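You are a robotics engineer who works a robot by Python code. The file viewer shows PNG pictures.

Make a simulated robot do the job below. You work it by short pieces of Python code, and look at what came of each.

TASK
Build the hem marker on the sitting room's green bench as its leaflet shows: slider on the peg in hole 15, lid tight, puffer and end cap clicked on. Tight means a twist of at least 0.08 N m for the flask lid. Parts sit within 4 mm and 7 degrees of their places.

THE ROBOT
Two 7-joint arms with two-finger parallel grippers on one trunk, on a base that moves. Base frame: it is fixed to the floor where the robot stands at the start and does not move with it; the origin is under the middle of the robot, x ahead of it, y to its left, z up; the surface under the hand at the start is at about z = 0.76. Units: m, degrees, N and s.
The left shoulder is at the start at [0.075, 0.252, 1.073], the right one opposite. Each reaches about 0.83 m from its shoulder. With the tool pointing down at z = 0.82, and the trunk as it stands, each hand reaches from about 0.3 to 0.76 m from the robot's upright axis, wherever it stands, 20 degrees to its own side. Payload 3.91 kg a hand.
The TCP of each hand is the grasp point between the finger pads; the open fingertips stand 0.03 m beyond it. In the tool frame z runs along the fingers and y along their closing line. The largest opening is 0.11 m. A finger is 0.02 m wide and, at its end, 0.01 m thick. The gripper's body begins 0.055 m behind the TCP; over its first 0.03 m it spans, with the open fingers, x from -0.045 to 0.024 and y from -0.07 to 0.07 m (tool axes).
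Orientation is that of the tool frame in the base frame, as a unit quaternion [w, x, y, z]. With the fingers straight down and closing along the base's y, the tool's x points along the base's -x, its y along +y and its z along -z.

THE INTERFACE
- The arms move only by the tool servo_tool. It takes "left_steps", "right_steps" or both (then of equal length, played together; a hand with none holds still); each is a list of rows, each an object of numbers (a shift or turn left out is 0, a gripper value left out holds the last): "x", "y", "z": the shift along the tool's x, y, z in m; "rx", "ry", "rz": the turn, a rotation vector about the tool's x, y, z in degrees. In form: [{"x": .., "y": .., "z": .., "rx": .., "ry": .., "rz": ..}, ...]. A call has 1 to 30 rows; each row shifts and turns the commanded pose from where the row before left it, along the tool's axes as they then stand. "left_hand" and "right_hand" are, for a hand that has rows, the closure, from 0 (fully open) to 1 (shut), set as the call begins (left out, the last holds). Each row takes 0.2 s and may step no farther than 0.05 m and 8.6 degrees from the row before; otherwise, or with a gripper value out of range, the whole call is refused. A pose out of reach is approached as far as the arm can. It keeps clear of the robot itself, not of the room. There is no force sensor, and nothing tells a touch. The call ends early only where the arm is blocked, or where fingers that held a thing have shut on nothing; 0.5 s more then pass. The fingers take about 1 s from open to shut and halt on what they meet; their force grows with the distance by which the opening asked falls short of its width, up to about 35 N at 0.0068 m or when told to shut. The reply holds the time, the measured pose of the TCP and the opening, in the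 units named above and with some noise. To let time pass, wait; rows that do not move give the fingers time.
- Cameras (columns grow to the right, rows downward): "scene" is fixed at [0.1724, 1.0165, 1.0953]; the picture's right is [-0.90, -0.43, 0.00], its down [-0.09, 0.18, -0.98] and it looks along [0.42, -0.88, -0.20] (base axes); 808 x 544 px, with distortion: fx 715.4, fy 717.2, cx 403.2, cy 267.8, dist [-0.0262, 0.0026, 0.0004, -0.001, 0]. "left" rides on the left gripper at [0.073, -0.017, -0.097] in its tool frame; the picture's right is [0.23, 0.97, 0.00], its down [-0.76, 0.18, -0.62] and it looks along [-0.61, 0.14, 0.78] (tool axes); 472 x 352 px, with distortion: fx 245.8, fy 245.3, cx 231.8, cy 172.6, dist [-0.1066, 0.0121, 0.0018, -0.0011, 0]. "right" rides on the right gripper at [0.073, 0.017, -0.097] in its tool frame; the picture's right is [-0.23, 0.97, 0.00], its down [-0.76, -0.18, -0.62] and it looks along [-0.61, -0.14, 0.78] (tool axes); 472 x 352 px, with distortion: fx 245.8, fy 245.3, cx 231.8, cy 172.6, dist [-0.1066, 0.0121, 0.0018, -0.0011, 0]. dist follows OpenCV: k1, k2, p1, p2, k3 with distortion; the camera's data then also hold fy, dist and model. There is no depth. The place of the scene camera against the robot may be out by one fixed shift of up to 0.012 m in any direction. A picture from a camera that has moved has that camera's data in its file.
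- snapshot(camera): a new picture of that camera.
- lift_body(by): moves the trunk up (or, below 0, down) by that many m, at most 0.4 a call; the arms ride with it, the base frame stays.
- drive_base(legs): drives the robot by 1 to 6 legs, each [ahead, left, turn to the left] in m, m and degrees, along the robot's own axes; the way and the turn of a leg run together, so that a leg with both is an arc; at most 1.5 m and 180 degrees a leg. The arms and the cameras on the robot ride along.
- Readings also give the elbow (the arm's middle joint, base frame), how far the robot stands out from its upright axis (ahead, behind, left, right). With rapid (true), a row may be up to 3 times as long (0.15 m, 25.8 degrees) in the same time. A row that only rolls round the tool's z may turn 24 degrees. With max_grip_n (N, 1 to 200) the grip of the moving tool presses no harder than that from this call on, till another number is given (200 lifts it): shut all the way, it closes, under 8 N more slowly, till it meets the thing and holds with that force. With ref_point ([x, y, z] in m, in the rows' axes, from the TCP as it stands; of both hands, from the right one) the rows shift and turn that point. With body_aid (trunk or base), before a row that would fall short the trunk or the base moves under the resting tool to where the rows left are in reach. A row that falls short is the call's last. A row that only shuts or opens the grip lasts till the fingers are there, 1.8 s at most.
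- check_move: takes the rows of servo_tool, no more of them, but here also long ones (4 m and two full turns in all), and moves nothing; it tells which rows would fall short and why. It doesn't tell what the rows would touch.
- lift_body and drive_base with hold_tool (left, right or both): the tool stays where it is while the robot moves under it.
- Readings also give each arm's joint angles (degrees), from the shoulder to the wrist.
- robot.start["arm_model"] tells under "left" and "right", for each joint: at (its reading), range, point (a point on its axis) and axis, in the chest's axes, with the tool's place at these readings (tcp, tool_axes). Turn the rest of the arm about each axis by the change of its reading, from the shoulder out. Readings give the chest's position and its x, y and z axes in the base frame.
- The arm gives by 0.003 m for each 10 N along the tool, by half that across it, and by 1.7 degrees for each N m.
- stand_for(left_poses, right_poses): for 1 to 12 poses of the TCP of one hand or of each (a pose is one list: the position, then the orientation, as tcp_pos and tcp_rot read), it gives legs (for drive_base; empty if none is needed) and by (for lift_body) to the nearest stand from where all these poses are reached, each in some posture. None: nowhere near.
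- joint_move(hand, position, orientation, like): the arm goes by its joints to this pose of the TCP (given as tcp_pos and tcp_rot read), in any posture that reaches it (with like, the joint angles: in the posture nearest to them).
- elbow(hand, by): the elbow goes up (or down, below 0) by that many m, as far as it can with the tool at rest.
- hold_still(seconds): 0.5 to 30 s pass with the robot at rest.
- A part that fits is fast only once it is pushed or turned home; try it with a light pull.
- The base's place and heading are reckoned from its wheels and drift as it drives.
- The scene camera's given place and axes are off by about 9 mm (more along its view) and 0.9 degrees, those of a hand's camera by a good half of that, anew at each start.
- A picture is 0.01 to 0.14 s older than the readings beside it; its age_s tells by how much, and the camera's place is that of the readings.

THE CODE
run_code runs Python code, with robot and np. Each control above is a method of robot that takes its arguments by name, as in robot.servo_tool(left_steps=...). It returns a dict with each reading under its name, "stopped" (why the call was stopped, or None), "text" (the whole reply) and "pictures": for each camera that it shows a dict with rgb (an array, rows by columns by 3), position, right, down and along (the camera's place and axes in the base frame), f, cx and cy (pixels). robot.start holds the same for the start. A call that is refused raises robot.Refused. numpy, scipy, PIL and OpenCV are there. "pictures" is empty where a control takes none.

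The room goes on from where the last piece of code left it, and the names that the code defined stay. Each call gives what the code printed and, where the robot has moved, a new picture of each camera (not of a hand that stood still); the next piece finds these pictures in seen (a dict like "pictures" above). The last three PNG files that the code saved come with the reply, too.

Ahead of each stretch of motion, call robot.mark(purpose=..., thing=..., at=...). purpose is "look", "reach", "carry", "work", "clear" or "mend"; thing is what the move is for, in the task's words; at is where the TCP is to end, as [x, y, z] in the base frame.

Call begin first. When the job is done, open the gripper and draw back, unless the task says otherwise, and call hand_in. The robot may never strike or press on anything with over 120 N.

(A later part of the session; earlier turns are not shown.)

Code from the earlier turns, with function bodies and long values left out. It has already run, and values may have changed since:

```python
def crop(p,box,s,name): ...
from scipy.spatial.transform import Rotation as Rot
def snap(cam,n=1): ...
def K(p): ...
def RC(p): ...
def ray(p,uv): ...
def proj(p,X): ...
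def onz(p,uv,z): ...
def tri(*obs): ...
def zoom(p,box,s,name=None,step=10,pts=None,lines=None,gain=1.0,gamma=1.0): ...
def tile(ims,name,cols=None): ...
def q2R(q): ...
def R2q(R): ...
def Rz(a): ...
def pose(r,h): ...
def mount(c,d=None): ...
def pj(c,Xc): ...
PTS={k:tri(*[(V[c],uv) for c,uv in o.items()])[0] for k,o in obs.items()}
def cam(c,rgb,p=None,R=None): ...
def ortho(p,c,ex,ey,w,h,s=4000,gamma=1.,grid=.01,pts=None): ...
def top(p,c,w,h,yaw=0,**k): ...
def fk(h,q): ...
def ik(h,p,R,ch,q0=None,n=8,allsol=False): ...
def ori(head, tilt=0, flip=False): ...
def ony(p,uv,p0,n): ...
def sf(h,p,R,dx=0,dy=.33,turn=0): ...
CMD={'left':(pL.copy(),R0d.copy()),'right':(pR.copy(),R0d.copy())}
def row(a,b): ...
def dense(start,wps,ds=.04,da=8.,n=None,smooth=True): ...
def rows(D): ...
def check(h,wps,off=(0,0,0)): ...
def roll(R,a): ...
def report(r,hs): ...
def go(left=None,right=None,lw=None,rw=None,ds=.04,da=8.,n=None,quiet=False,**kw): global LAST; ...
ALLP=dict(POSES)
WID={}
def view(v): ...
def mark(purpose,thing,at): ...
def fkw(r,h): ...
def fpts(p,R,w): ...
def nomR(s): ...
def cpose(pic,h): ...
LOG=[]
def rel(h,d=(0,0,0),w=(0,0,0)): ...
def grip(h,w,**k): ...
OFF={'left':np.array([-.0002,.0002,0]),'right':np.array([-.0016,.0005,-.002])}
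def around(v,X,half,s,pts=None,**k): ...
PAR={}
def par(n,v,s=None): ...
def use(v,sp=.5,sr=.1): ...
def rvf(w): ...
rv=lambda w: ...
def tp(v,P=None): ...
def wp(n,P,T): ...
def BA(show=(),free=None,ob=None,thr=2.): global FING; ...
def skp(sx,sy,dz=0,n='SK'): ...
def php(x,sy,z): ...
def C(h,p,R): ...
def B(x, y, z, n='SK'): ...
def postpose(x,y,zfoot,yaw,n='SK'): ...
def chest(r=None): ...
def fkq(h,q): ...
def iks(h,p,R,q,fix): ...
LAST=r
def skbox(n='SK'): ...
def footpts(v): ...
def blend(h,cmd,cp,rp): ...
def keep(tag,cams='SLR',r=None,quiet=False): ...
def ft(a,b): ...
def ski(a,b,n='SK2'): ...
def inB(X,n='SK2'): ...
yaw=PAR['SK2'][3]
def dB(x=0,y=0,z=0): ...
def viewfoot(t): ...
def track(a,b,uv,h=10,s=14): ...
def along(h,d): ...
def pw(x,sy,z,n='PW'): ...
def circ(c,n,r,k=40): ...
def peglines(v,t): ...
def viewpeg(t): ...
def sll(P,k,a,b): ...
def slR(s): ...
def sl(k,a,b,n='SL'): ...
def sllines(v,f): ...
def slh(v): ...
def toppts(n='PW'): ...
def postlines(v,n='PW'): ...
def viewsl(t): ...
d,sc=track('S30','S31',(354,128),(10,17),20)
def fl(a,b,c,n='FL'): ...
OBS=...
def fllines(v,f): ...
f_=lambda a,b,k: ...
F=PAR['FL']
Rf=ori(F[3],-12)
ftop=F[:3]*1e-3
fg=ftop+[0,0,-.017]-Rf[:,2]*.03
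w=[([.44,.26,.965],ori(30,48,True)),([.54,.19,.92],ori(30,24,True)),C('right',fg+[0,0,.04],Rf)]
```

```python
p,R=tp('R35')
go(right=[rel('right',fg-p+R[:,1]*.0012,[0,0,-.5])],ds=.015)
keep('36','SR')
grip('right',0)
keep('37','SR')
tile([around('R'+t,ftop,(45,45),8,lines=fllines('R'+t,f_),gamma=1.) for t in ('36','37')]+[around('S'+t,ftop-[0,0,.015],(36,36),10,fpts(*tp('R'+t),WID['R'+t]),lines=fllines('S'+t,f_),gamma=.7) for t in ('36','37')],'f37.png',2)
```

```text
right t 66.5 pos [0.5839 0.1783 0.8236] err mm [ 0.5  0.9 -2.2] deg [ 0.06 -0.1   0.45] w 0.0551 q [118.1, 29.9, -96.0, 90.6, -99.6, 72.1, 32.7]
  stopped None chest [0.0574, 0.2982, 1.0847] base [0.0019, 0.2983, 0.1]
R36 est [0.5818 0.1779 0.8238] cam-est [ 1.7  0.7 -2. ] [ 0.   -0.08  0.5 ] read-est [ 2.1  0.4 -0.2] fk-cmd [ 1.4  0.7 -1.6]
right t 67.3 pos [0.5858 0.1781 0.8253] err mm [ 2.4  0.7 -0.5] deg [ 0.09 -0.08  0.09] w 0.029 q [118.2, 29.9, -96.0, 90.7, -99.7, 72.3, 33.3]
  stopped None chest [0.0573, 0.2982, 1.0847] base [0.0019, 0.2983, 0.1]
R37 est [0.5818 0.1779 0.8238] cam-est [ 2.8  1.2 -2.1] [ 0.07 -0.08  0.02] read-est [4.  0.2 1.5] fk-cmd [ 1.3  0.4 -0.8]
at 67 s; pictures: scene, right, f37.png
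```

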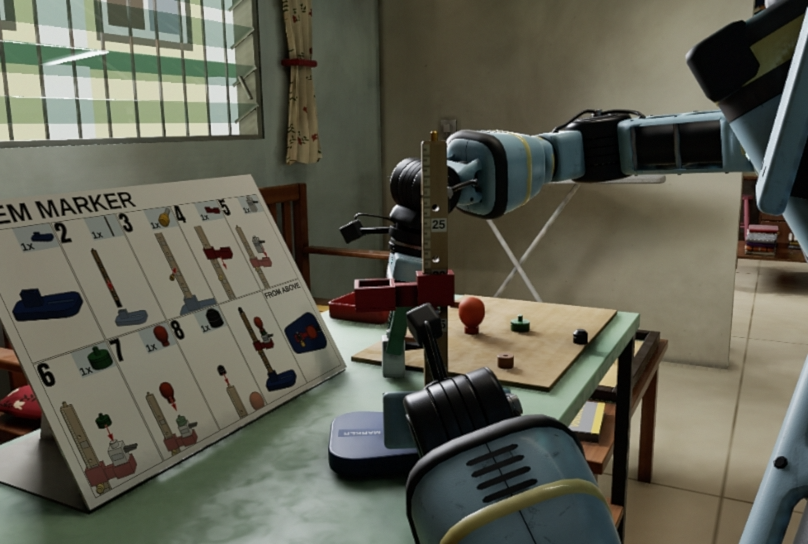

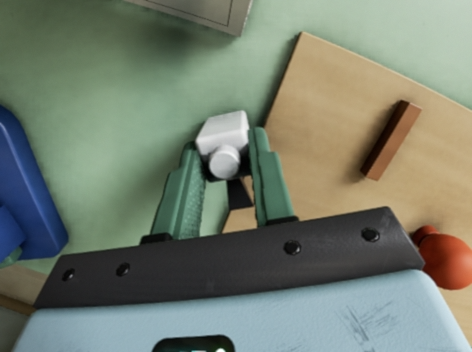

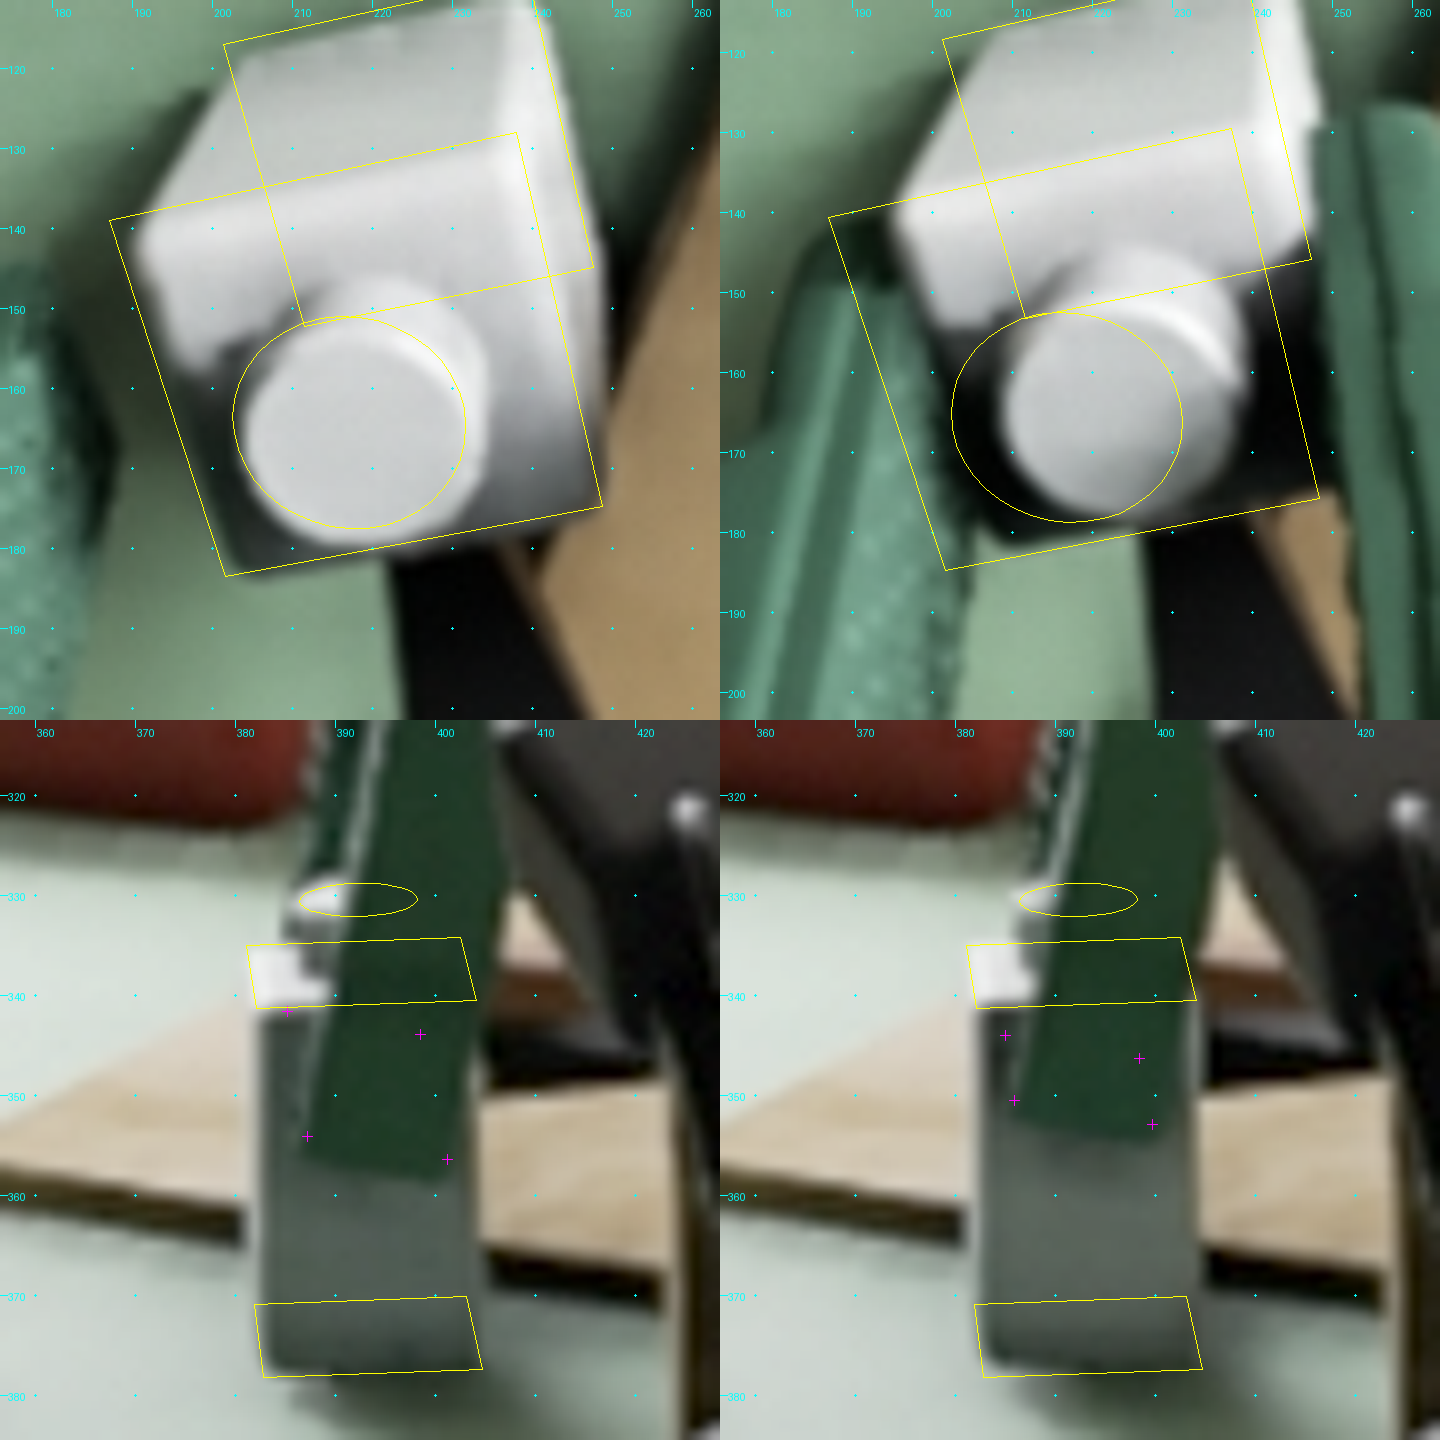

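```python
p,R=tp('R37');Rn=ori(0,-12).T   # flask axes in tool
par('FH',R.T@(ftop-p)*1e3*[1,0,1],[2,.2,1.]);par('FHr',[0,0,0],[.2,1.,.2])
def flh(a,b,c): return lambda P:(P['FH']+Rn@rv(P['FHr'])@[a*P['FD'][0],b*P['FD'][0],{'t':0,'b':-P['FD'][1],'n':P['FD'][2]}[c]])*1e-3
o=[('R37',('R37',flh(0,0,'n')),(222.3,164.6),.5)];OBS+=o;BA(['FH'],free=['FH'],ob=o)
Rfp=ori(yaw,-12.8);cupc=B(59.8,-.3,.9358)
mark('carry','flask into the cup of the slider',cupc+[0,0,-.02]-Rfp@flh(0,0,'b')(PAR))
pf=cupc+[0,0,.012]-Rfp@flh(0,0,'b')(PAR)
w=[rel('right',[0,0,.06]),([.575,.21,.96],ori(-90,-12)),([.56,.28,1.02],ori(-10,-12)),C('right',pf+dB(0,-50,8),Rfp),C('right',pf,Rfp)]
check('right',w+[C('right',pf-[0,0,.035],Rfp)])
go(right=w,ds=.03,da=8.3);print(LAST['right_elbow'])
keep('38')
par('SL2',list(B(0,-.3,.9448)*1e3)+[yaw,.8,0],[.7,.7,1,1.5,1,.7])
def viewfl(t):
    p,R=tp('R'+t);g=lambda a,b,k:p+R@flh(a,b,k)(PAR);s2=lambda k,a,b:sl(k,a,b,'SL2')(PAR)
    print('flask bottom - cup',Rz(yaw).T@(g(0,0,'b')-s2('c',0,0))*1e3)
    tile([around('S'+t,cupc+[0,0,.025],(45,55),8,lines=fllines('S'+t,g)+sllines('S'+t,s2)[:2],gamma=.6),around('R'+t,cupc,(45,55),8,lines=fllines('R'+t,g)[1:2]+sllines('R'+t,s2)[:4],gamma=.7)],'f%s.png'%t)
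viewfl('38')
```

```text
cost 0.4 n 1
FH [ 3.5  -0.09 13.68] [0.65 0.18 0.84]
right hand would fall short: row 5, 6 (row 5: the arm would meet the robot's body; short by 0.034 m and 0.0 degrees; the last pose is in reach with the trunk moved by 0.05 m; with body_aid the robot looks for a place from which the rows are in reach)
right t 72.8 pos [0.5206 0.3729 1.0164] err mm [ 13.1 -23.9   3.3] deg [-0.01  0.02  0.28] w 0.029 q [134.2, -11.4, -85.0, 48.8, -74.9, 110.6, -145.4]
  stopped None chest [0.0582, 0.2988, 1.0834] base [0.0019, 0.2983, 0.1]
[0.3857, 0.1428, 1.1461]
L38 est [0.4388 0.383  0.8066] cam-est [-0.2 -0.   0.6] [-0.11 -0.12 -0.2 ] read-est [ 0.6 -1.1 -0.3] fk-cmd [0.6 0.1 0. ]
R38 est [0.5059 0.3973 1.0111] cam-est [ 14.1 -24.1   4. ] [-0.    0.09  0.25] read-est [ 14.7 -24.4   5.3] fk-cmd [ 13.3 -24.1   3.8]
flask bottom - cup [  0.9195 -19.7081  15.197 ]
at 73 s; pictures: scene, right, f38.png
```

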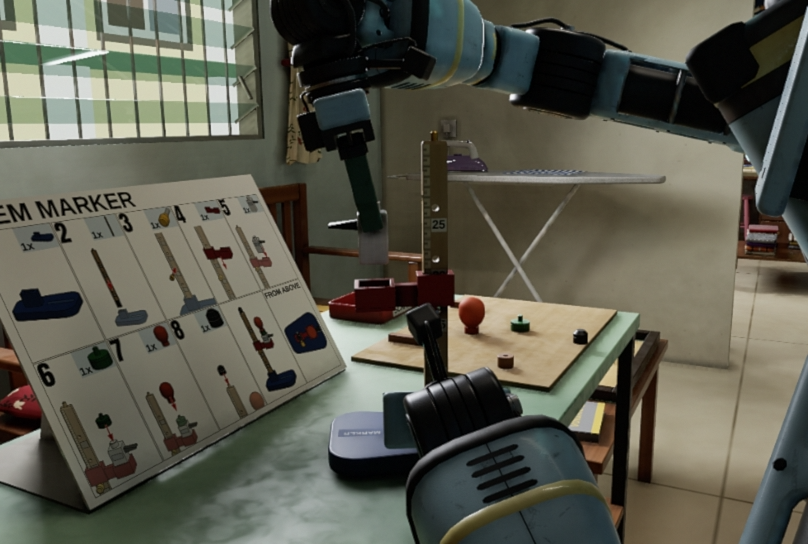

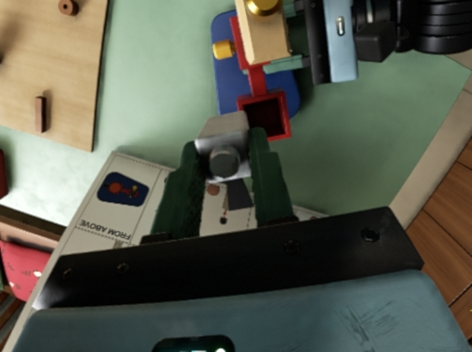

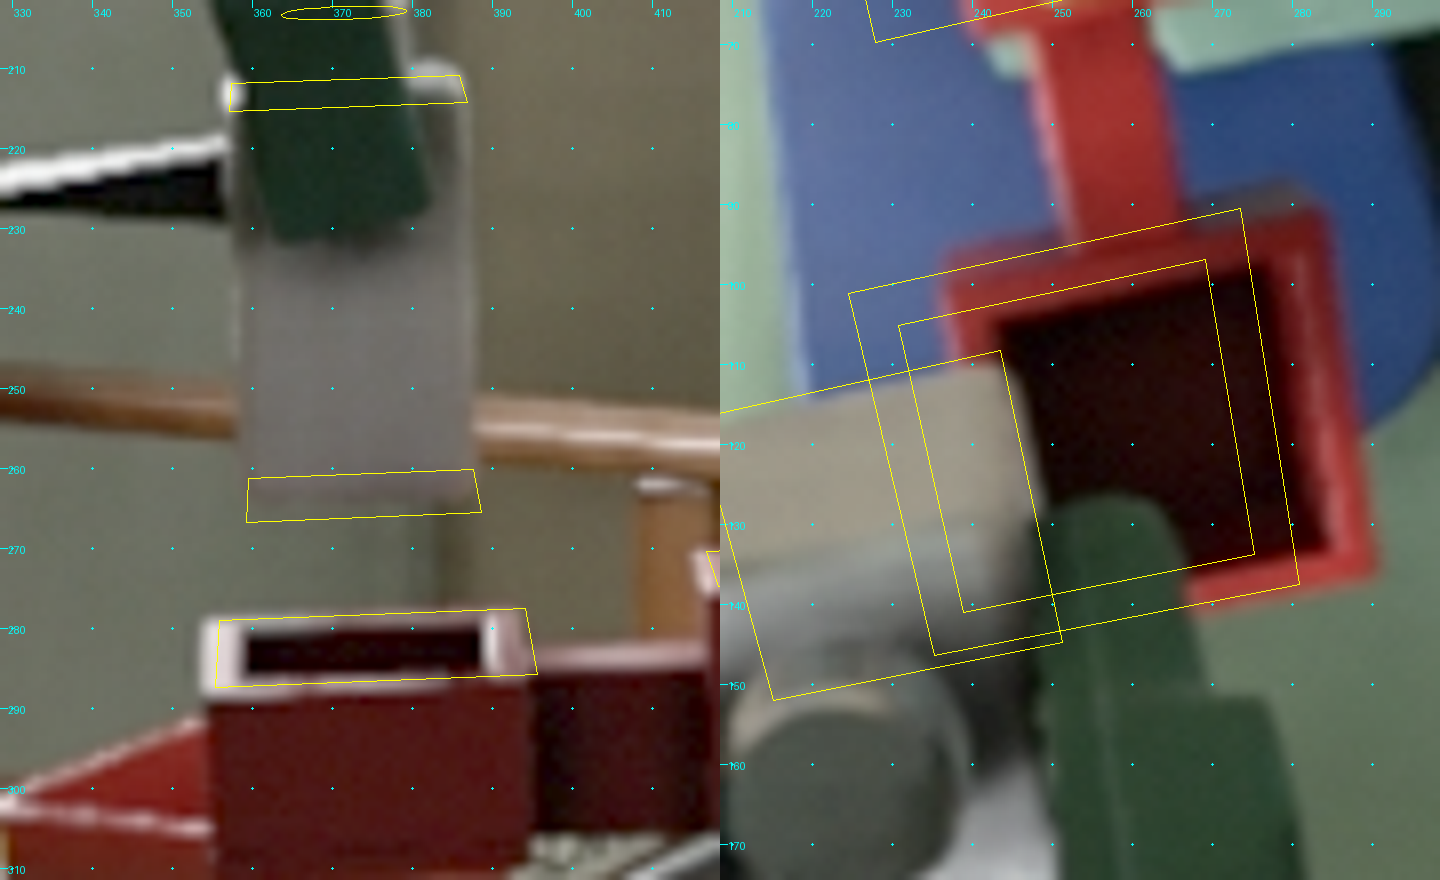

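```python
print(LAST['text'])
v,cmd,cp,rp,q=LOG[-1];ALLP['R38']=('right',(cp[0]+rp[0])/2,ALLP['R38'][2])
want=CMD['right'];CMD['right']=(ALLP['R38'][1]-OFF['right'],CMD['right'][1])
q0=np.array(LAST['right_joint angles'])
for z in (1.05,1.1,1.15,1.19,1.22):
    q,e=iks('right',*want,q0,lambda q,js:(js[3][2]-z)*100);print(z,round(e,1),q.round(),fkq('right',q)[2][3])
check('right',[want,(want[0]-[0,0,.035],want[1])])
print(sf('right',*want,dy=0))
check('right',[C('right',B(60,-20,1.03),ori(yaw,0)),C('right',B(60,0,1.03),ori(yaw,0)),C('right',B(60,0,1.0),ori(yaw,0))])
```

```text
time: 72.8
left_tcp_pos: [0.4394, 0.3819, 0.8063]
left_tcp_rot: [0.294, 0.704, -0.418, 0.494]
left_grip_width: 0.0402
left_joint angles: [42.7, 43.1, -37.5, 126.1, -121.2, 33.8, -17.9]
left_elbow: [0.1454, 0.763, 0.8253]
right_tcp_pos: [0.5206, 0.3729, 1.0164]
right_tcp_rot: [-0.108, -0.248, 0.962, -0.028]
right_grip_width: 0.029
right_joint angles: [134.2, -11.4, -85.0, 48.8, -74.9, 110.6, -145.4]
right_elbow: [0.3857, 0.1428, 1.1461]
right hand out of reach, approached as far as the arm can: row 26 (row 26: the arm would meet the robot's body; short by 0.029 m and 0.0 degrees)
right joints allow a turn about the tool's z of: [10.0, -20.0]
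trunk travel left (down, up): [-0.336, 0.178]
robot x, y, heading: [0.0019, 0.2983, 0.1]
stands out: [0.613, 0.309, 0.544, 0.317]
chest position: [0.0582, 0.2988, 1.0834]
chest axes: [[0.8515, 0.0005, -0.5244], [-0.0006, 1.0, 0.0], [0.5244, 0.0003, 0.8515]]
1.05 1.2 [ 129.  -15.  -74.   48.  -86.  115. -142.] [0.3851 0.1629 1.1204]
1.1 0.4 [ 129.  -16.  -75.   47.  -86.  115. -142.] [0.3845 0.164  1.1219]
1.15 0.0 [ 136.  -15.  -88.   47.  -71.  108. -144.] [0.3801 0.1604 1.15  ]
1.19 0.0 [ 145.  -16. -108.   47.  -50.   99. -149.] [0.3647 0.1664 1.19  ]
1.22 0.0 [ 154.  -21. -128.   47.  -28.   93. -157.] [0.3414 0.1857 1.22  ]
right hand would fall short: row 1 (row 1: the arm would meet the robot's body; short by 0.029 m and 0.0 degrees; the last pose is in reach with the trunk moved by 0.05 m; with body_aid the robot looks for a place from which the rows are in reach)
legs: [[0.0, 0.075, 0.0], [0.0, 0.0, 15.0]] by: 0.0
every row is in reach
at 73 s; pictures: scene
```

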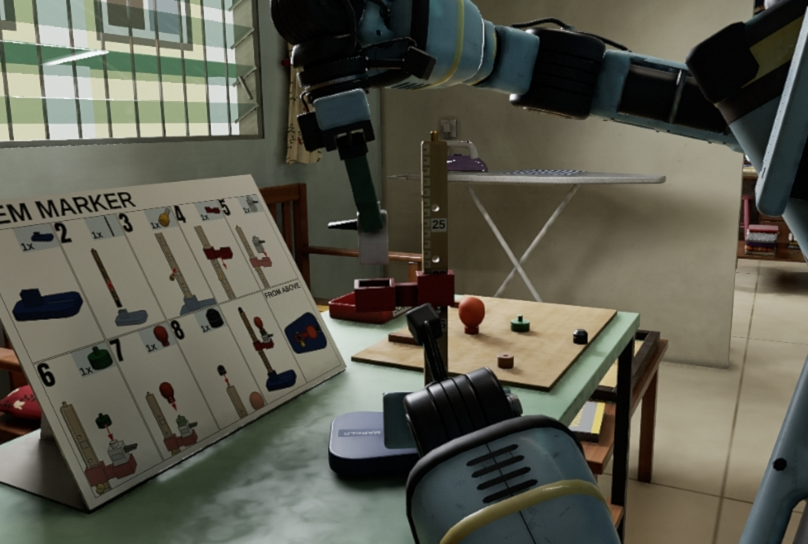

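```python
_go=go
def reachable(h,wps):
    t=robot.check_move(**{h+'_steps':rows([CMD[h]]+[(np.array(p,float),R) for p,R in wps])})['text'];return t=='every row is in reach',t
def go(left=None,right=None,**k):
    for h,w in (('left',left),('right',right)):
        if w is not None:
            ok,t=reachable(h,w)
            if not ok: raise RuntimeError('not moved: '+t)
    r=_go(left,right,**k)
    if 'out of reach' in r['text'] or 'blocked' in r['text']: print(r['text']);raise RuntimeError('fell short')
    return r
r=robot.lift_body(by=.05,hold_tool='both');LAST=r;print(r['text'])
keep('39')
check('right',[want,(want[0]-[0,0,.035],want[1])])
print(track('S38','S39',(438,225),(7,8)),track('S38','S39',(350,440),(25,30)))
```

```text
time: 74.3
left_tcp_pos: [0.4394, 0.3819, 0.8062]
left_tcp_rot: [0.294, 0.703, -0.417, 0.496]
left_grip_width: 0.0402
left_joint angles: [40.0, 43.1, -43.4, 117.9, -115.3, 25.7, -27.4]
left_elbow: [0.1394, 0.763, 0.8758]
right_tcp_pos: [0.521, 0.3705, 1.0165]
right_tcp_rot: [-0.109, -0.246, 0.963, -0.028]
right_grip_width: 0.029
right_joint angles: [126.5, -10.8, -88.2, 50.0, -76.7, 106.2, -146.1]
right_elbow: [0.3809, 0.1361, 1.1682]
trunk travel left (down, up): [-0.386, 0.128]
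robot x, y, heading: [0.0019, 0.2983, 0.1]
stands out: [0.613, 0.296, 0.542, 0.317]
chest position: [0.0494, 0.2995, 1.1309]
chest axes: [[0.882, 0.0006, -0.4712], [-0.0005, 1.0, 0.0002], [0.4712, 0.0001, 0.882]]
L39 est [0.4388 0.383  0.8066] cam-est [ 1.   0.7 -0.4] [-0.44 -0.18 -0.23] read-est [ 0.6 -1.1 -0.4] fk-cmd [ 0.9  0.7 -0.4]
R39 est [0.5203 0.3731 1.0157] cam-est [-0.6  1.3 -0.3] [0.04 0.02 0.1 ] read-est [ 0.7 -2.6  0.8] fk-cmd [-0.9  0.1 -1.3]
every row is in reach
(array([0.014 , 0.0038]), 0.997573971748352) (array([0.0105, 0.0023]), 0.9997662305831909)
at 74 s; pictures: scene
```

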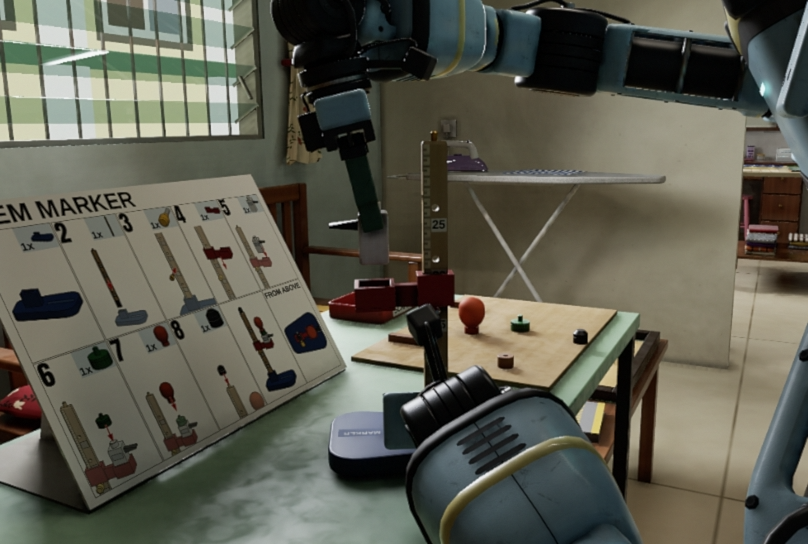

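```python
use('R38',1.)
o={'R38':[('c',-1,-1,235.5,100),('c',-1,1,284.3,90.5),('c',1,1,291,136.3),('ci',-1,-1,242.5,104.5),('ci',1,1,284.8,133)],
'S':[('c',1,-1,353.7,279.3),('c',1,1,353.7,288.5),('c',-1,-1,393,277.3),('c',-1,1,395,286.8),('cb',1,1,355,311.8),('cb',-1,1,395.2,310.3),('sb',-1,1,453.5,305.3),('s',1,-1,415,270.5),('s',-1,1,453.7,274.3)]}
for v,l in o.items():
    for k,a,b,u,w in l: OBS.append((v,sl(k,a,b,'SL2'),(u,w),.7))
OBS+=[('S',('R38',flh(1,1,'b')),(358,265),.7),('S',('R38',flh(-1,1,'b')),(387.8,264),.7),('S',('R38',flh(-1,-1,'t')),(386,209),.7),('S',('R38',flh(1,-1,'t')),(356,210.5),.7)]
BA(['SL2','SD','FH','FHr','FD','dR38'])
cupc=sl('c',0,0,'SL2')(PAR);p,R=tp('R38');d=cupc+[0,0,.0045]-(p+R@flh(0,0,'b')(PAR))
wz=np.degrees(Rot.from_matrix(slR(PAR['SL2'])@(R@Rn@rv(PAR['FHr'])).T).as_rotvec());print(d,wz)
def relpt(h,pt,d,w=(0,0,0)):
    p,R=CMD[h];R2=rv(w)@R;return (p+R@pt+np.array(d)-R2@pt,R2)
go(right=[relpt('right',flh(0,0,'b')(PAR),d,np.clip(wz,-1,1))],ds=.012)
keep('40');viewfl('40')
```

```text
res 116 L8  (207.6, 106.6) [0.3 1.4]
  res 118 L8  (253.8, 116.2) [0.2 1.4]
  res 195 R25  (391.5, 160.5) [1.3 2.2]
cost 87.1 n 220
SL2 [448.25 365.4  944.5   28.69   0.76  -0.6 ] [0.55 0.63 0.62 0.47 0.38 0.61]
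SD [17.69 10.78 31.21 59.72 19.37  8.29 12.22  5.25 15.16] [0.18 0.17 0.52 0.26 0.11 0.46 0.25 0.21 0.18]
FH [ 2.92 -0.11 14.13] [0.5  0.18 0.67]
FHr [ 0.01 -0.45 -0.  ] [0.2  0.52 0.2 ]
FD [14.64 51.14  9.93] [0.19 0.52 0.51]
dR38 [-0.36 -0.07 -0.13 -0.01  0.01  0.02] [0.53 0.72 0.71 0.1  0.1  0.1 ]
[-0.0138  0.0246 -0.0116] [-0.721   0.0044 -0.1915]
Traceback (most recent call last):
  File "code61", line 13, in <module>
    go(right=[relpt('right',flh(0,0,'b')(PAR),d,np.clip(wz,-1,1))],ds=.012)
    ~~^^^^^^^^^^^^^^^^^^^^^^^^^^^^^^^^^^^^^^^^^^^^^^^^^^^^^^^^^^^^^^^^^^^^^
  File "code60", line 9, in go
    if not ok: raise RuntimeError('not moved: '+t)
               ^^^^^^^^^^^^^^^^^^^^^^^^^^^^^^^^^^^
RuntimeError: not moved: right hand would fall short: row 1 (row 1: the arm would meet the robot's body; short by 0.009 m and 0.0 degrees; the last pose is in reach with the trunk moved by 0.05 m; with body_aid the robot looks for a place from which the rows are in reach)
at 74 s; pictures: scene
```

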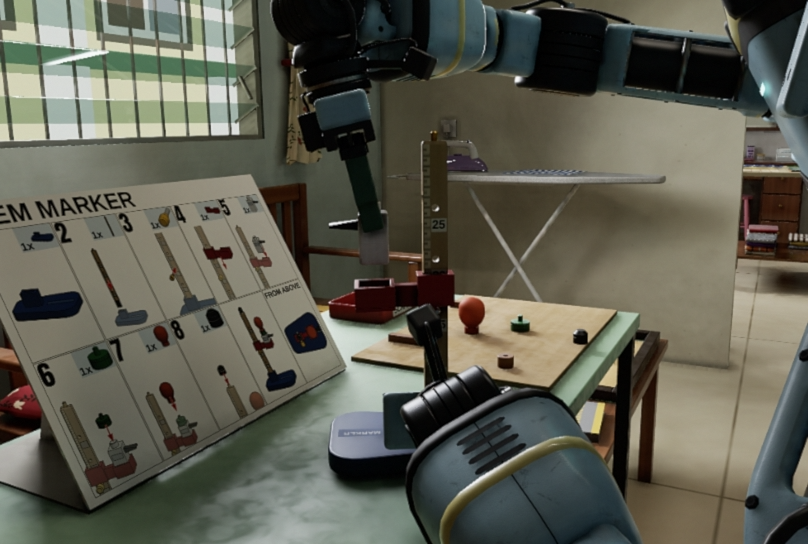

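```python
fb=flh(0,0,'b')(PAR)
for wx in (-.3,0,.4):
    for ey in (0,1.5,3):
        a=relpt('right',fb,d+dB(0,ey,0),[wx,0,-.2]);print(wx,ey,reachable('right',[a,(a[0]-[0,0,.012],a[1]),(a[0]-[0,0,.028],a[1])])[1][:120])
```

```text
-0.3 0 every row is in reach
-0.3 1.5 right hand would fall short: row 1 (row 1: the arm would meet the robot's body; short by 0.008 m and 0.0 degrees; anothe
-0.3 3 right hand would fall short: row 1 (row 1: the arm would meet the robot's body; short by 0.01 m and 0.0 degrees; another
0 0 every row is in reach
0 1.5 every row is in reach
0 3 right hand would fall short: row 1 (row 1: the arm would meet the robot's body; short by 0.007 m and 0.0 degrees; anothe
0.4 0 every row is in reach
0.4 1.5 every row is in reach
0.4 3 every row is in reach
at 74 s; pictures: scene
```

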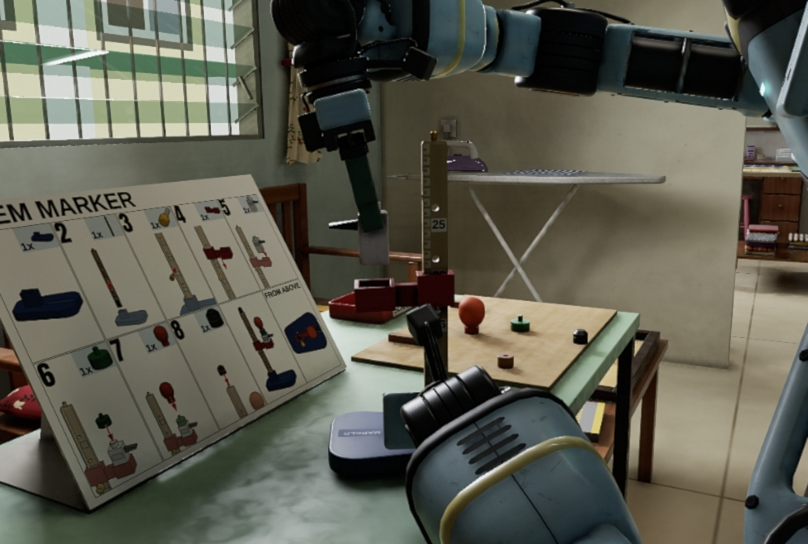

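```python
go(right=[relpt('right',fb,d,[.15,0,-.2])],ds=.012)
keep('40');viewfl('40')
```

```text
right t 75.3 pos [0.5053 0.3965 1.0041] err mm [-2.8 -0.5 -2. ] deg [-0.18 -0.    0.23] w 0.029 q [125.5, -14.0, -88.5, 49.0, -77.0, 105.0, -144.1]
  stopped None chest [0.0494, 0.2995, 1.1309] base [0.0019, 0.2983, 0.1]
L40 est [0.4388 0.383  0.8066] cam-est [ 1.   0.8 -0.4] [-0.38 -0.14 -0.25] read-est [ 0.6 -1.1 -0.4] fk-cmd [ 0.5  0.5 -0. ]
R40 est [0.5065 0.3975 1.0041] cam-est [-0.8 -0.5 -0.6] [-0.32 -0.    0.29] read-est [-1.2 -1.  -0. ] fk-cmd [-0.8 -0.1 -1.6]
flask bottom - cup [-0.5403 -0.4541  4.4282]
at 75 s; pictures: scene, right, f40.png
```

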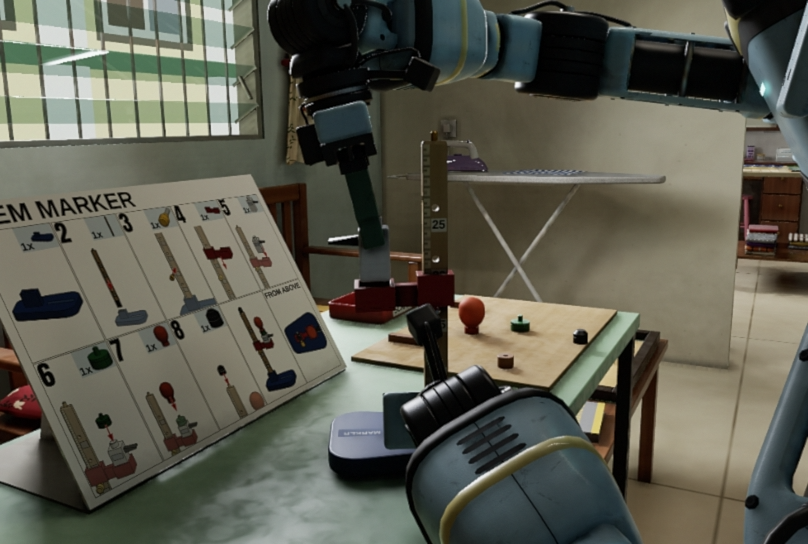

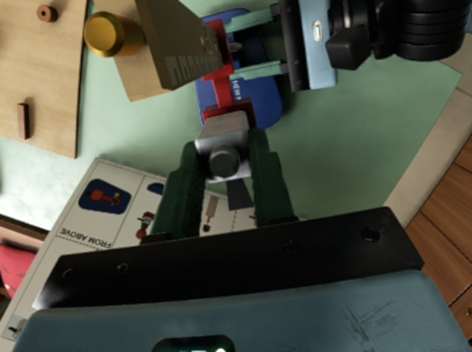

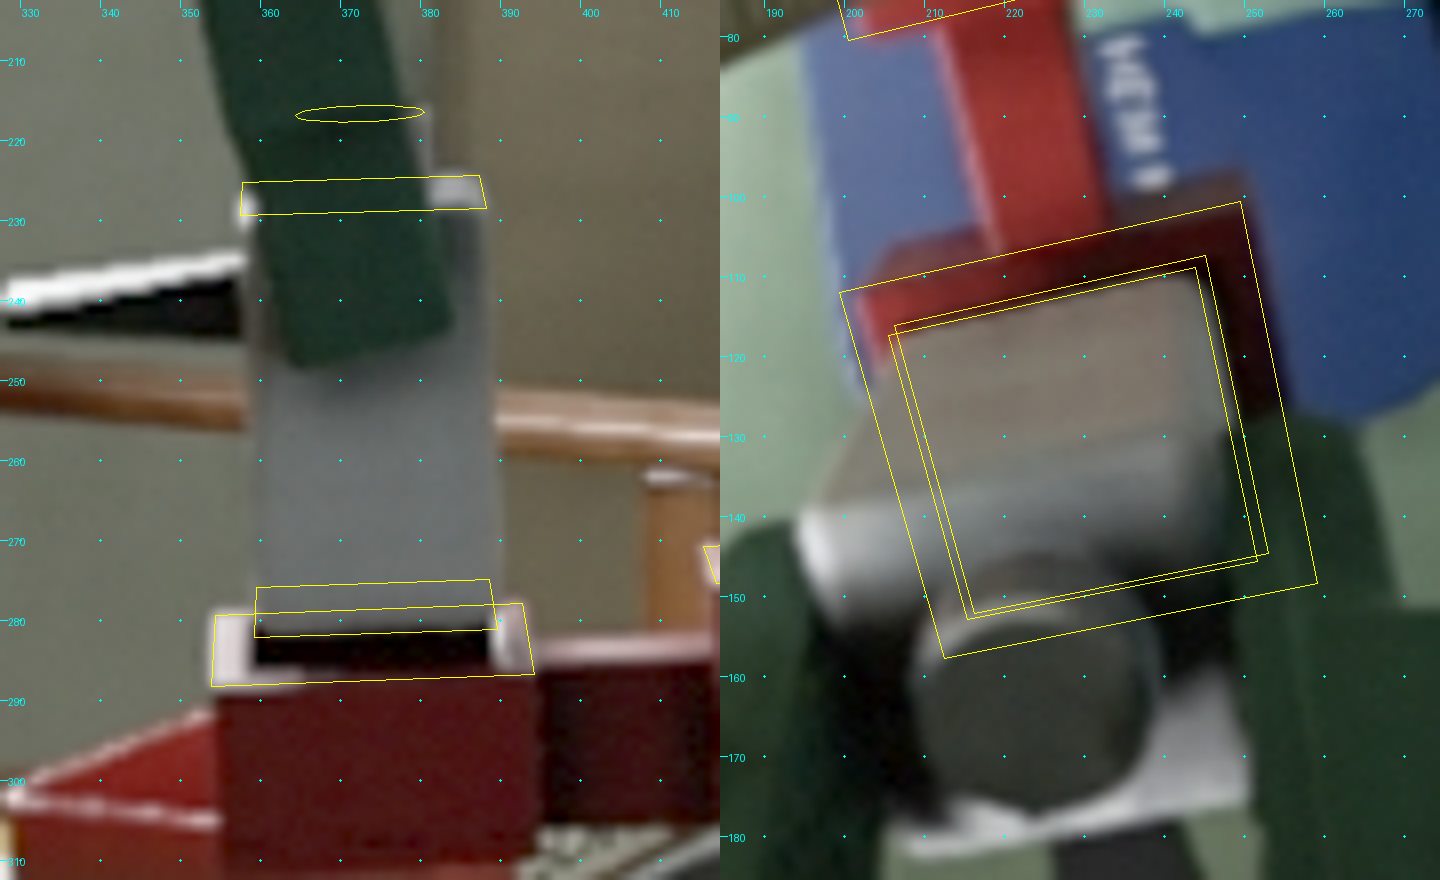

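```python
go(right=[rel('right',dB(.5,1.1,-2)),rel('right',dB(.5,1.1,-10))],ds=.003)
keep('41','SR')
d1=track('S40','S41',(342,240),(14,7),20);d2=track('S40','S41',(400,282),(8,5));print(d1,d2,track('R40','R41',(222,160),(20,20)))
viewfl('41')
```

```text
right t 76.3 pos [0.5057 0.3975 0.9941] err mm [-2.3 -0.7 -2. ] deg [-0.18 -0.    0.23] w 0.029 q [124.6, -14.1, -89.0, 49.3, -77.5, 104.2, -144.0]
  stopped None chest [0.0494, 0.2995, 1.1309] base [0.0019, 0.2983, 0.1]
R41 est [0.5064 0.3987 0.9941] cam-est [-0.6  0.1 -1.3] [-0.16 -0.04  0.36] read-est [-0.7 -1.2 -0. ] fk-cmd [-1.3  0.3 -1.4]
(array([ 1.1717, 10.086 ]), 0.9840924739837646) (array([-0.0527,  0.0581]), 0.9971023797988892) (array([-0.0153, -0.0201]), 0.9981219172477722)
flask bottom - cup [ 0.2737  0.7044 -5.8343]
at 76 s; pictures: scene, right, f41.png
```

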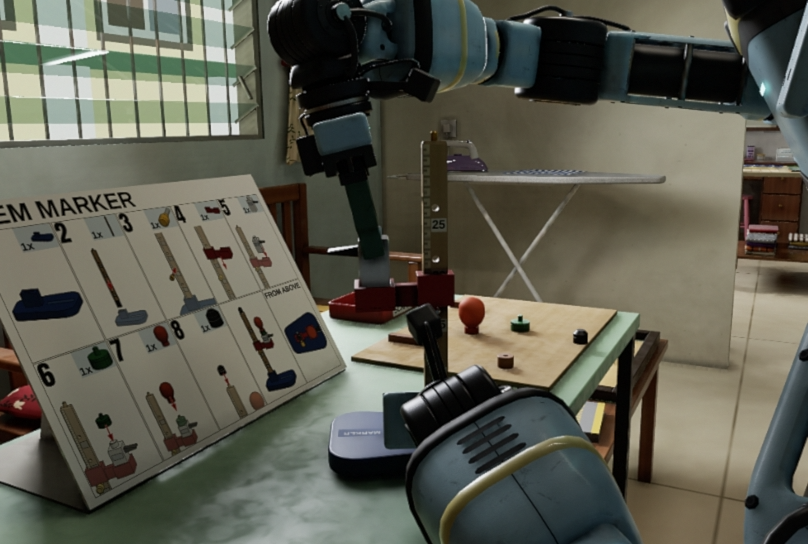

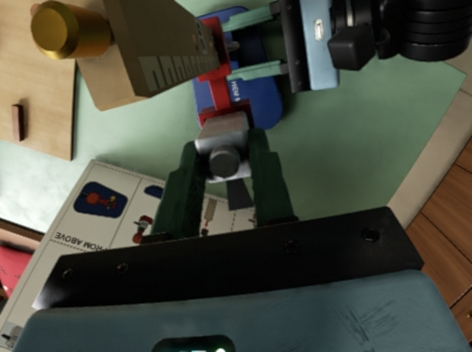

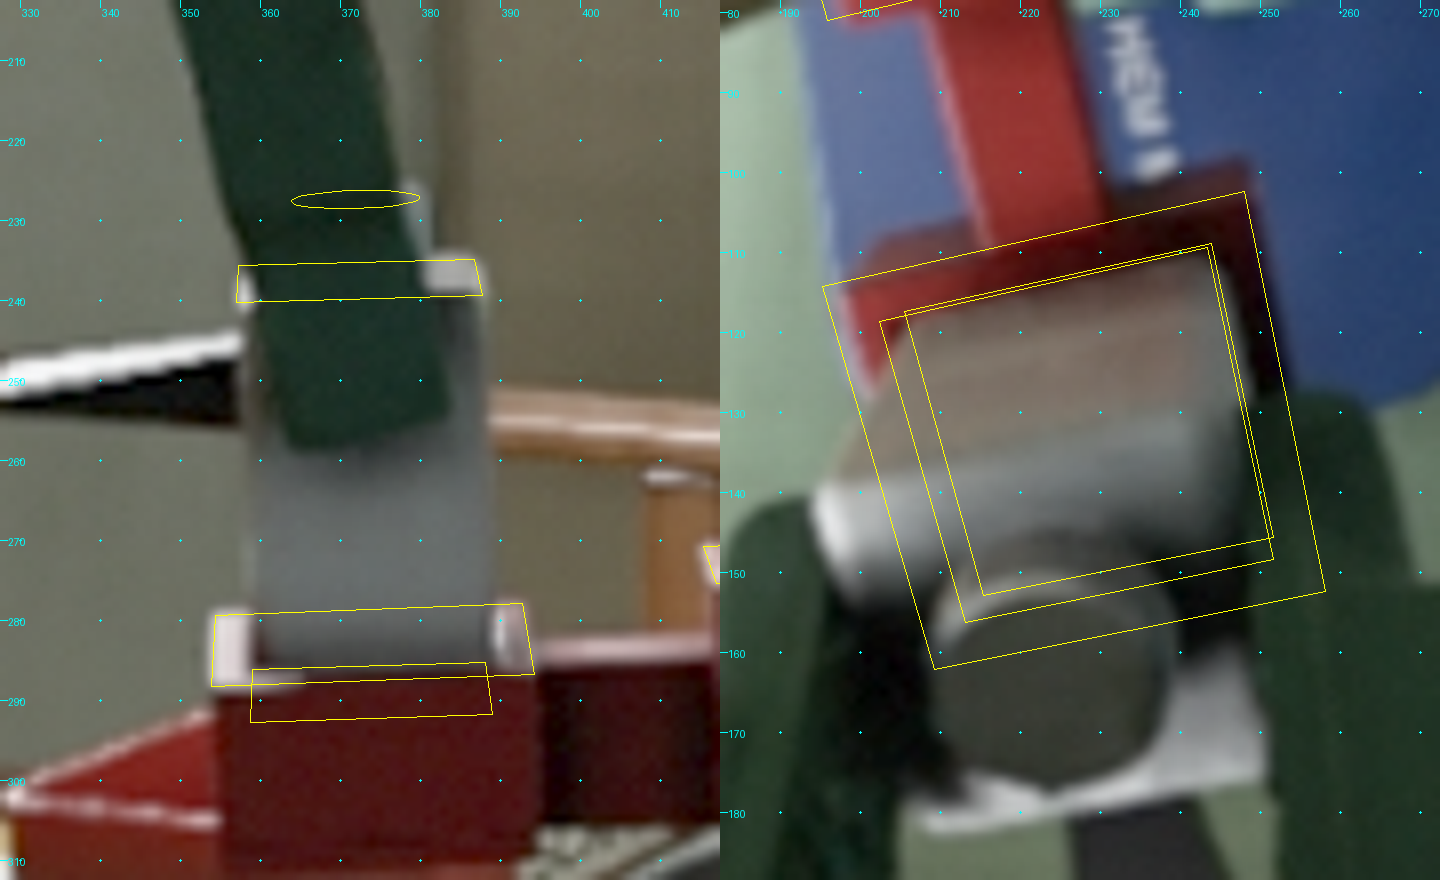

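```python
go(right=[rel('right',dB(-.2,0,-16))],ds=.004)
keep('42','SR')
d1=track('S41','S42',(384,237),(4,6),20);d2=track('S41','S42',(400,282),(8,5));print(d1,d2,track('R41','R42',(222,160),(20,20)),track('S41','S42',(438,225),(7,8)))
viewfl('42')
zoom(view('S42'),(280,60,480,200),7,'c42.png',gamma=.6)
```

```text
right t 77.5 pos [0.5065 0.398  0.9799] err mm [-1.3 -0.1 -0.2] deg [-0.18 -0.    0.23] w 0.029 q [123.2, -13.9, -89.7, 49.8, -78.2, 103.0, -143.9]
  stopped None chest [0.0493, 0.2995, 1.1309] base [0.0019, 0.2983, 0.1]
R42 est [0.5062 0.3986 0.9781] cam-est [0.3 0.3 1.8] [-0.26 -0.02  0.46] read-est [ 0.3 -0.6  1.8] fk-cmd [-0.9  0.3 -0. ]
(array([ 0.1092, 14.2506]), 0.9686861634254456) (array([-0.0265,  0.2761]), 0.959827184677124) (array([ 0.0244, -0.0187]), 0.996524453163147) (array([-0.2444, -0.0407]), 0.9631958603858948)
flask bottom - cup [  0.7593   0.5863 -20.0931]
at 78 s; pictures: scene, right, f42.png, c42.png
```

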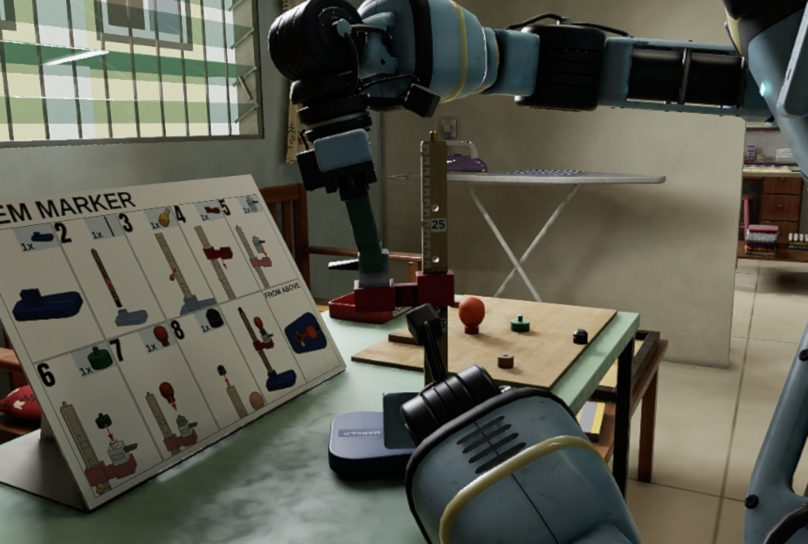

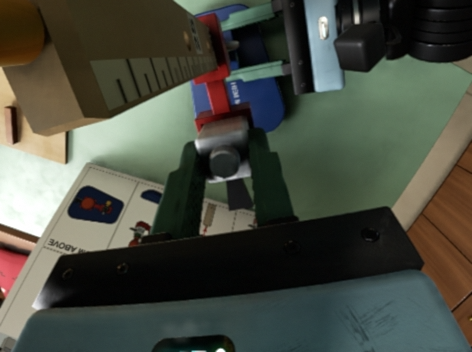

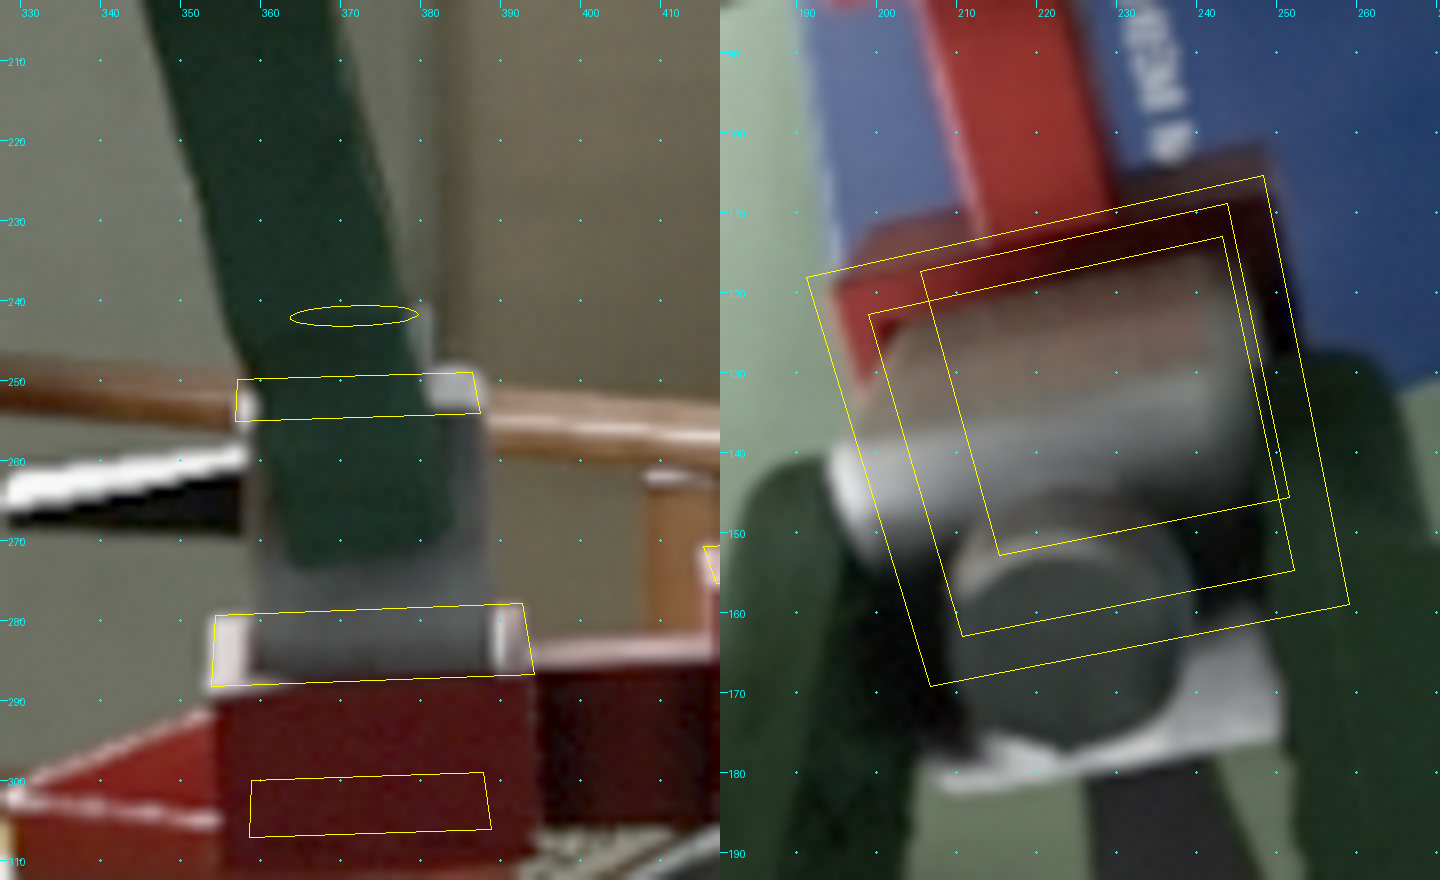

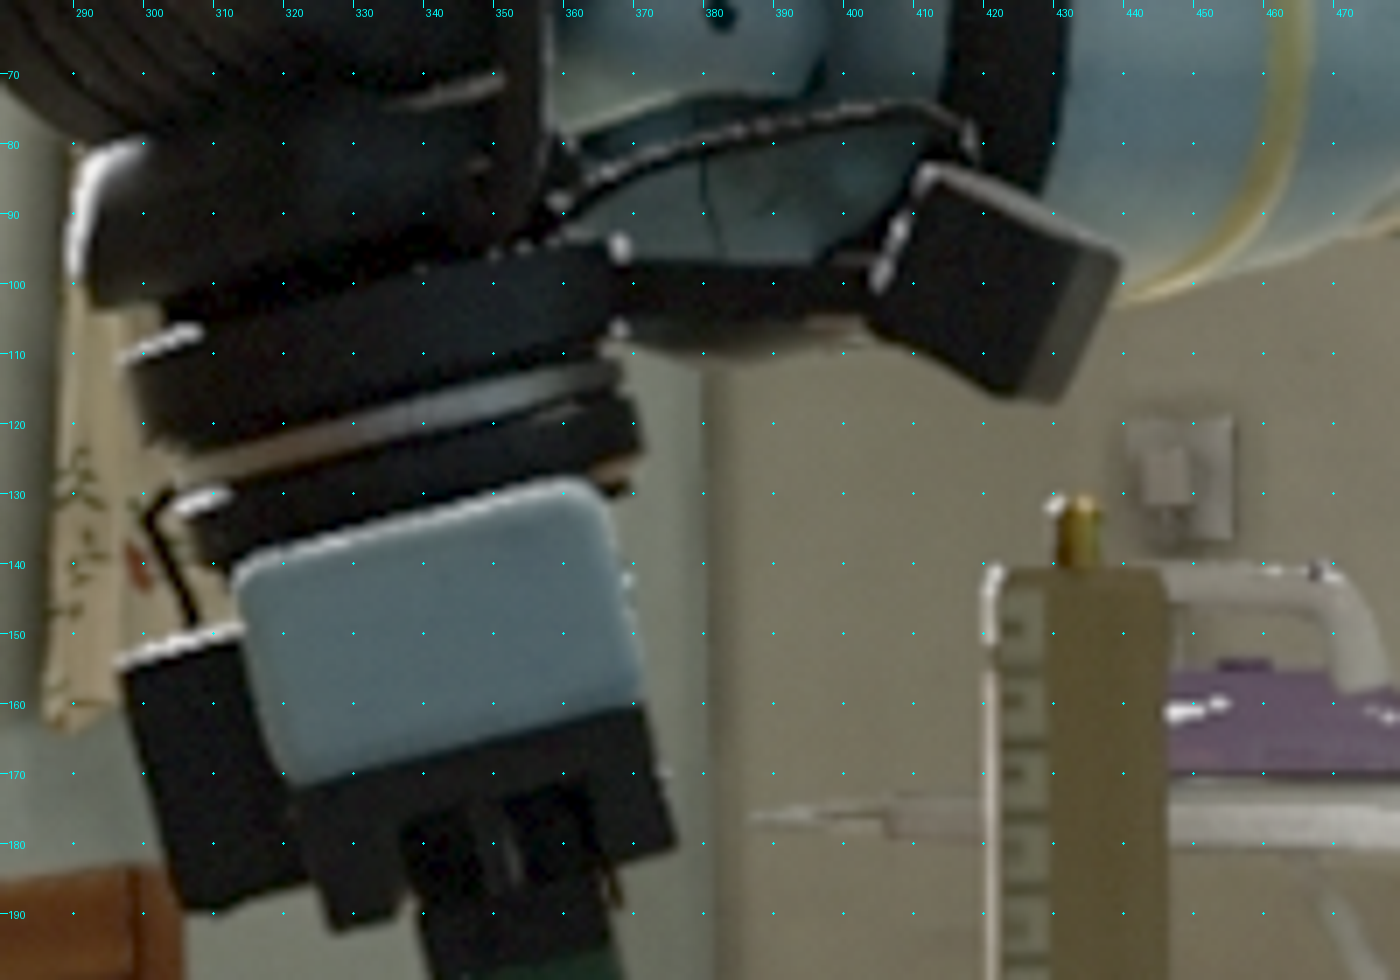

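```python
mark('clear','flask',rel('right',dB(0,-3,50))[0])
go(right=[rel('right',dB(0,0,1.5))],rw=.05,quiet=True)
go(right=[relpt('right',np.zeros(3),dB(0,-2,50),Rz(yaw)@[0,-4,0])],ds=.025,quiet=True)
keep('43')
lid=PTS['lidtop'].copy();print(lid)
Rl=ori(29,0)
mark('reach','flask lid',[lid[0],lid[1],.7995])
go(right=[([.53,.27,1.04],ori(29,-3)),([.50,.03,.93],Rl),C('right',[lid[0],lid[1],.84],Rl)])
keep('44')
def lidlines(v,c,r=.015,h=.0155,hn=.0245,ax=(0,0,1)):
    ax=np.array(ax,float);return [proj(view(v),circ(c+ax*z,ax,rr)) for z,rr in ((0,r),(h,r),(h,.0035),(hn,.0035))]
lb=np.r_[lid[:2],.7663]
tile([around(v,lb+[0,0,.012],(32,32),10,lines=lidlines(v,lb),gamma=.8) for v in ('R44','R15','R4','S44')],'l44.png',2)
```

```text
L43 est [0.4388 0.383  0.8066] cam-est [-0.9 -0.7  0.1] [-0.31 -0.16 -0.31] read-est [ 0.6 -0.9 -0.4] fk-cmd [0.7 0.5 0.1]
R43 est [0.5072 0.3968 1.0296] cam-est [-0.8  0.1  0.2] [-0.12 -0.1   0.41] read-est [-0.5 -2.1  0.2] fk-cmd [-1.   0.1 -1.1]
[ 0.4863 -0.0644  0.7908]
right t 82.6 pos [ 0.4873 -0.0654  0.8398] err mm [-0.6 -1.1 -2. ] deg [0.07 0.27 0.34] w 0.05 q [107.1, 63.5, -91.7, 103.0, -97.4, 80.2, -169.0]
  stopped None chest [0.0492, 0.2996, 1.1314] base [0.0018, 0.2984, 0.1]
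L44 est [0.4388 0.383  0.8066] cam-est [-1.  -0.3  0.1] [-0.29 -0.15 -0.42] read-est [ 0.1  0.7 -0.1] fk-cmd [-0.   0.5 -0.3]
R44 est [ 0.4863 -0.0638  0.8398] cam-est [ 0.2 -1.  -1. ] [-0.11  0.37  0.28] read-est [ 1.  -1.6  0. ] fk-cmd [-0.  -0.5 -1.6]
at 83 s; pictures: scene, right, l44.png
```

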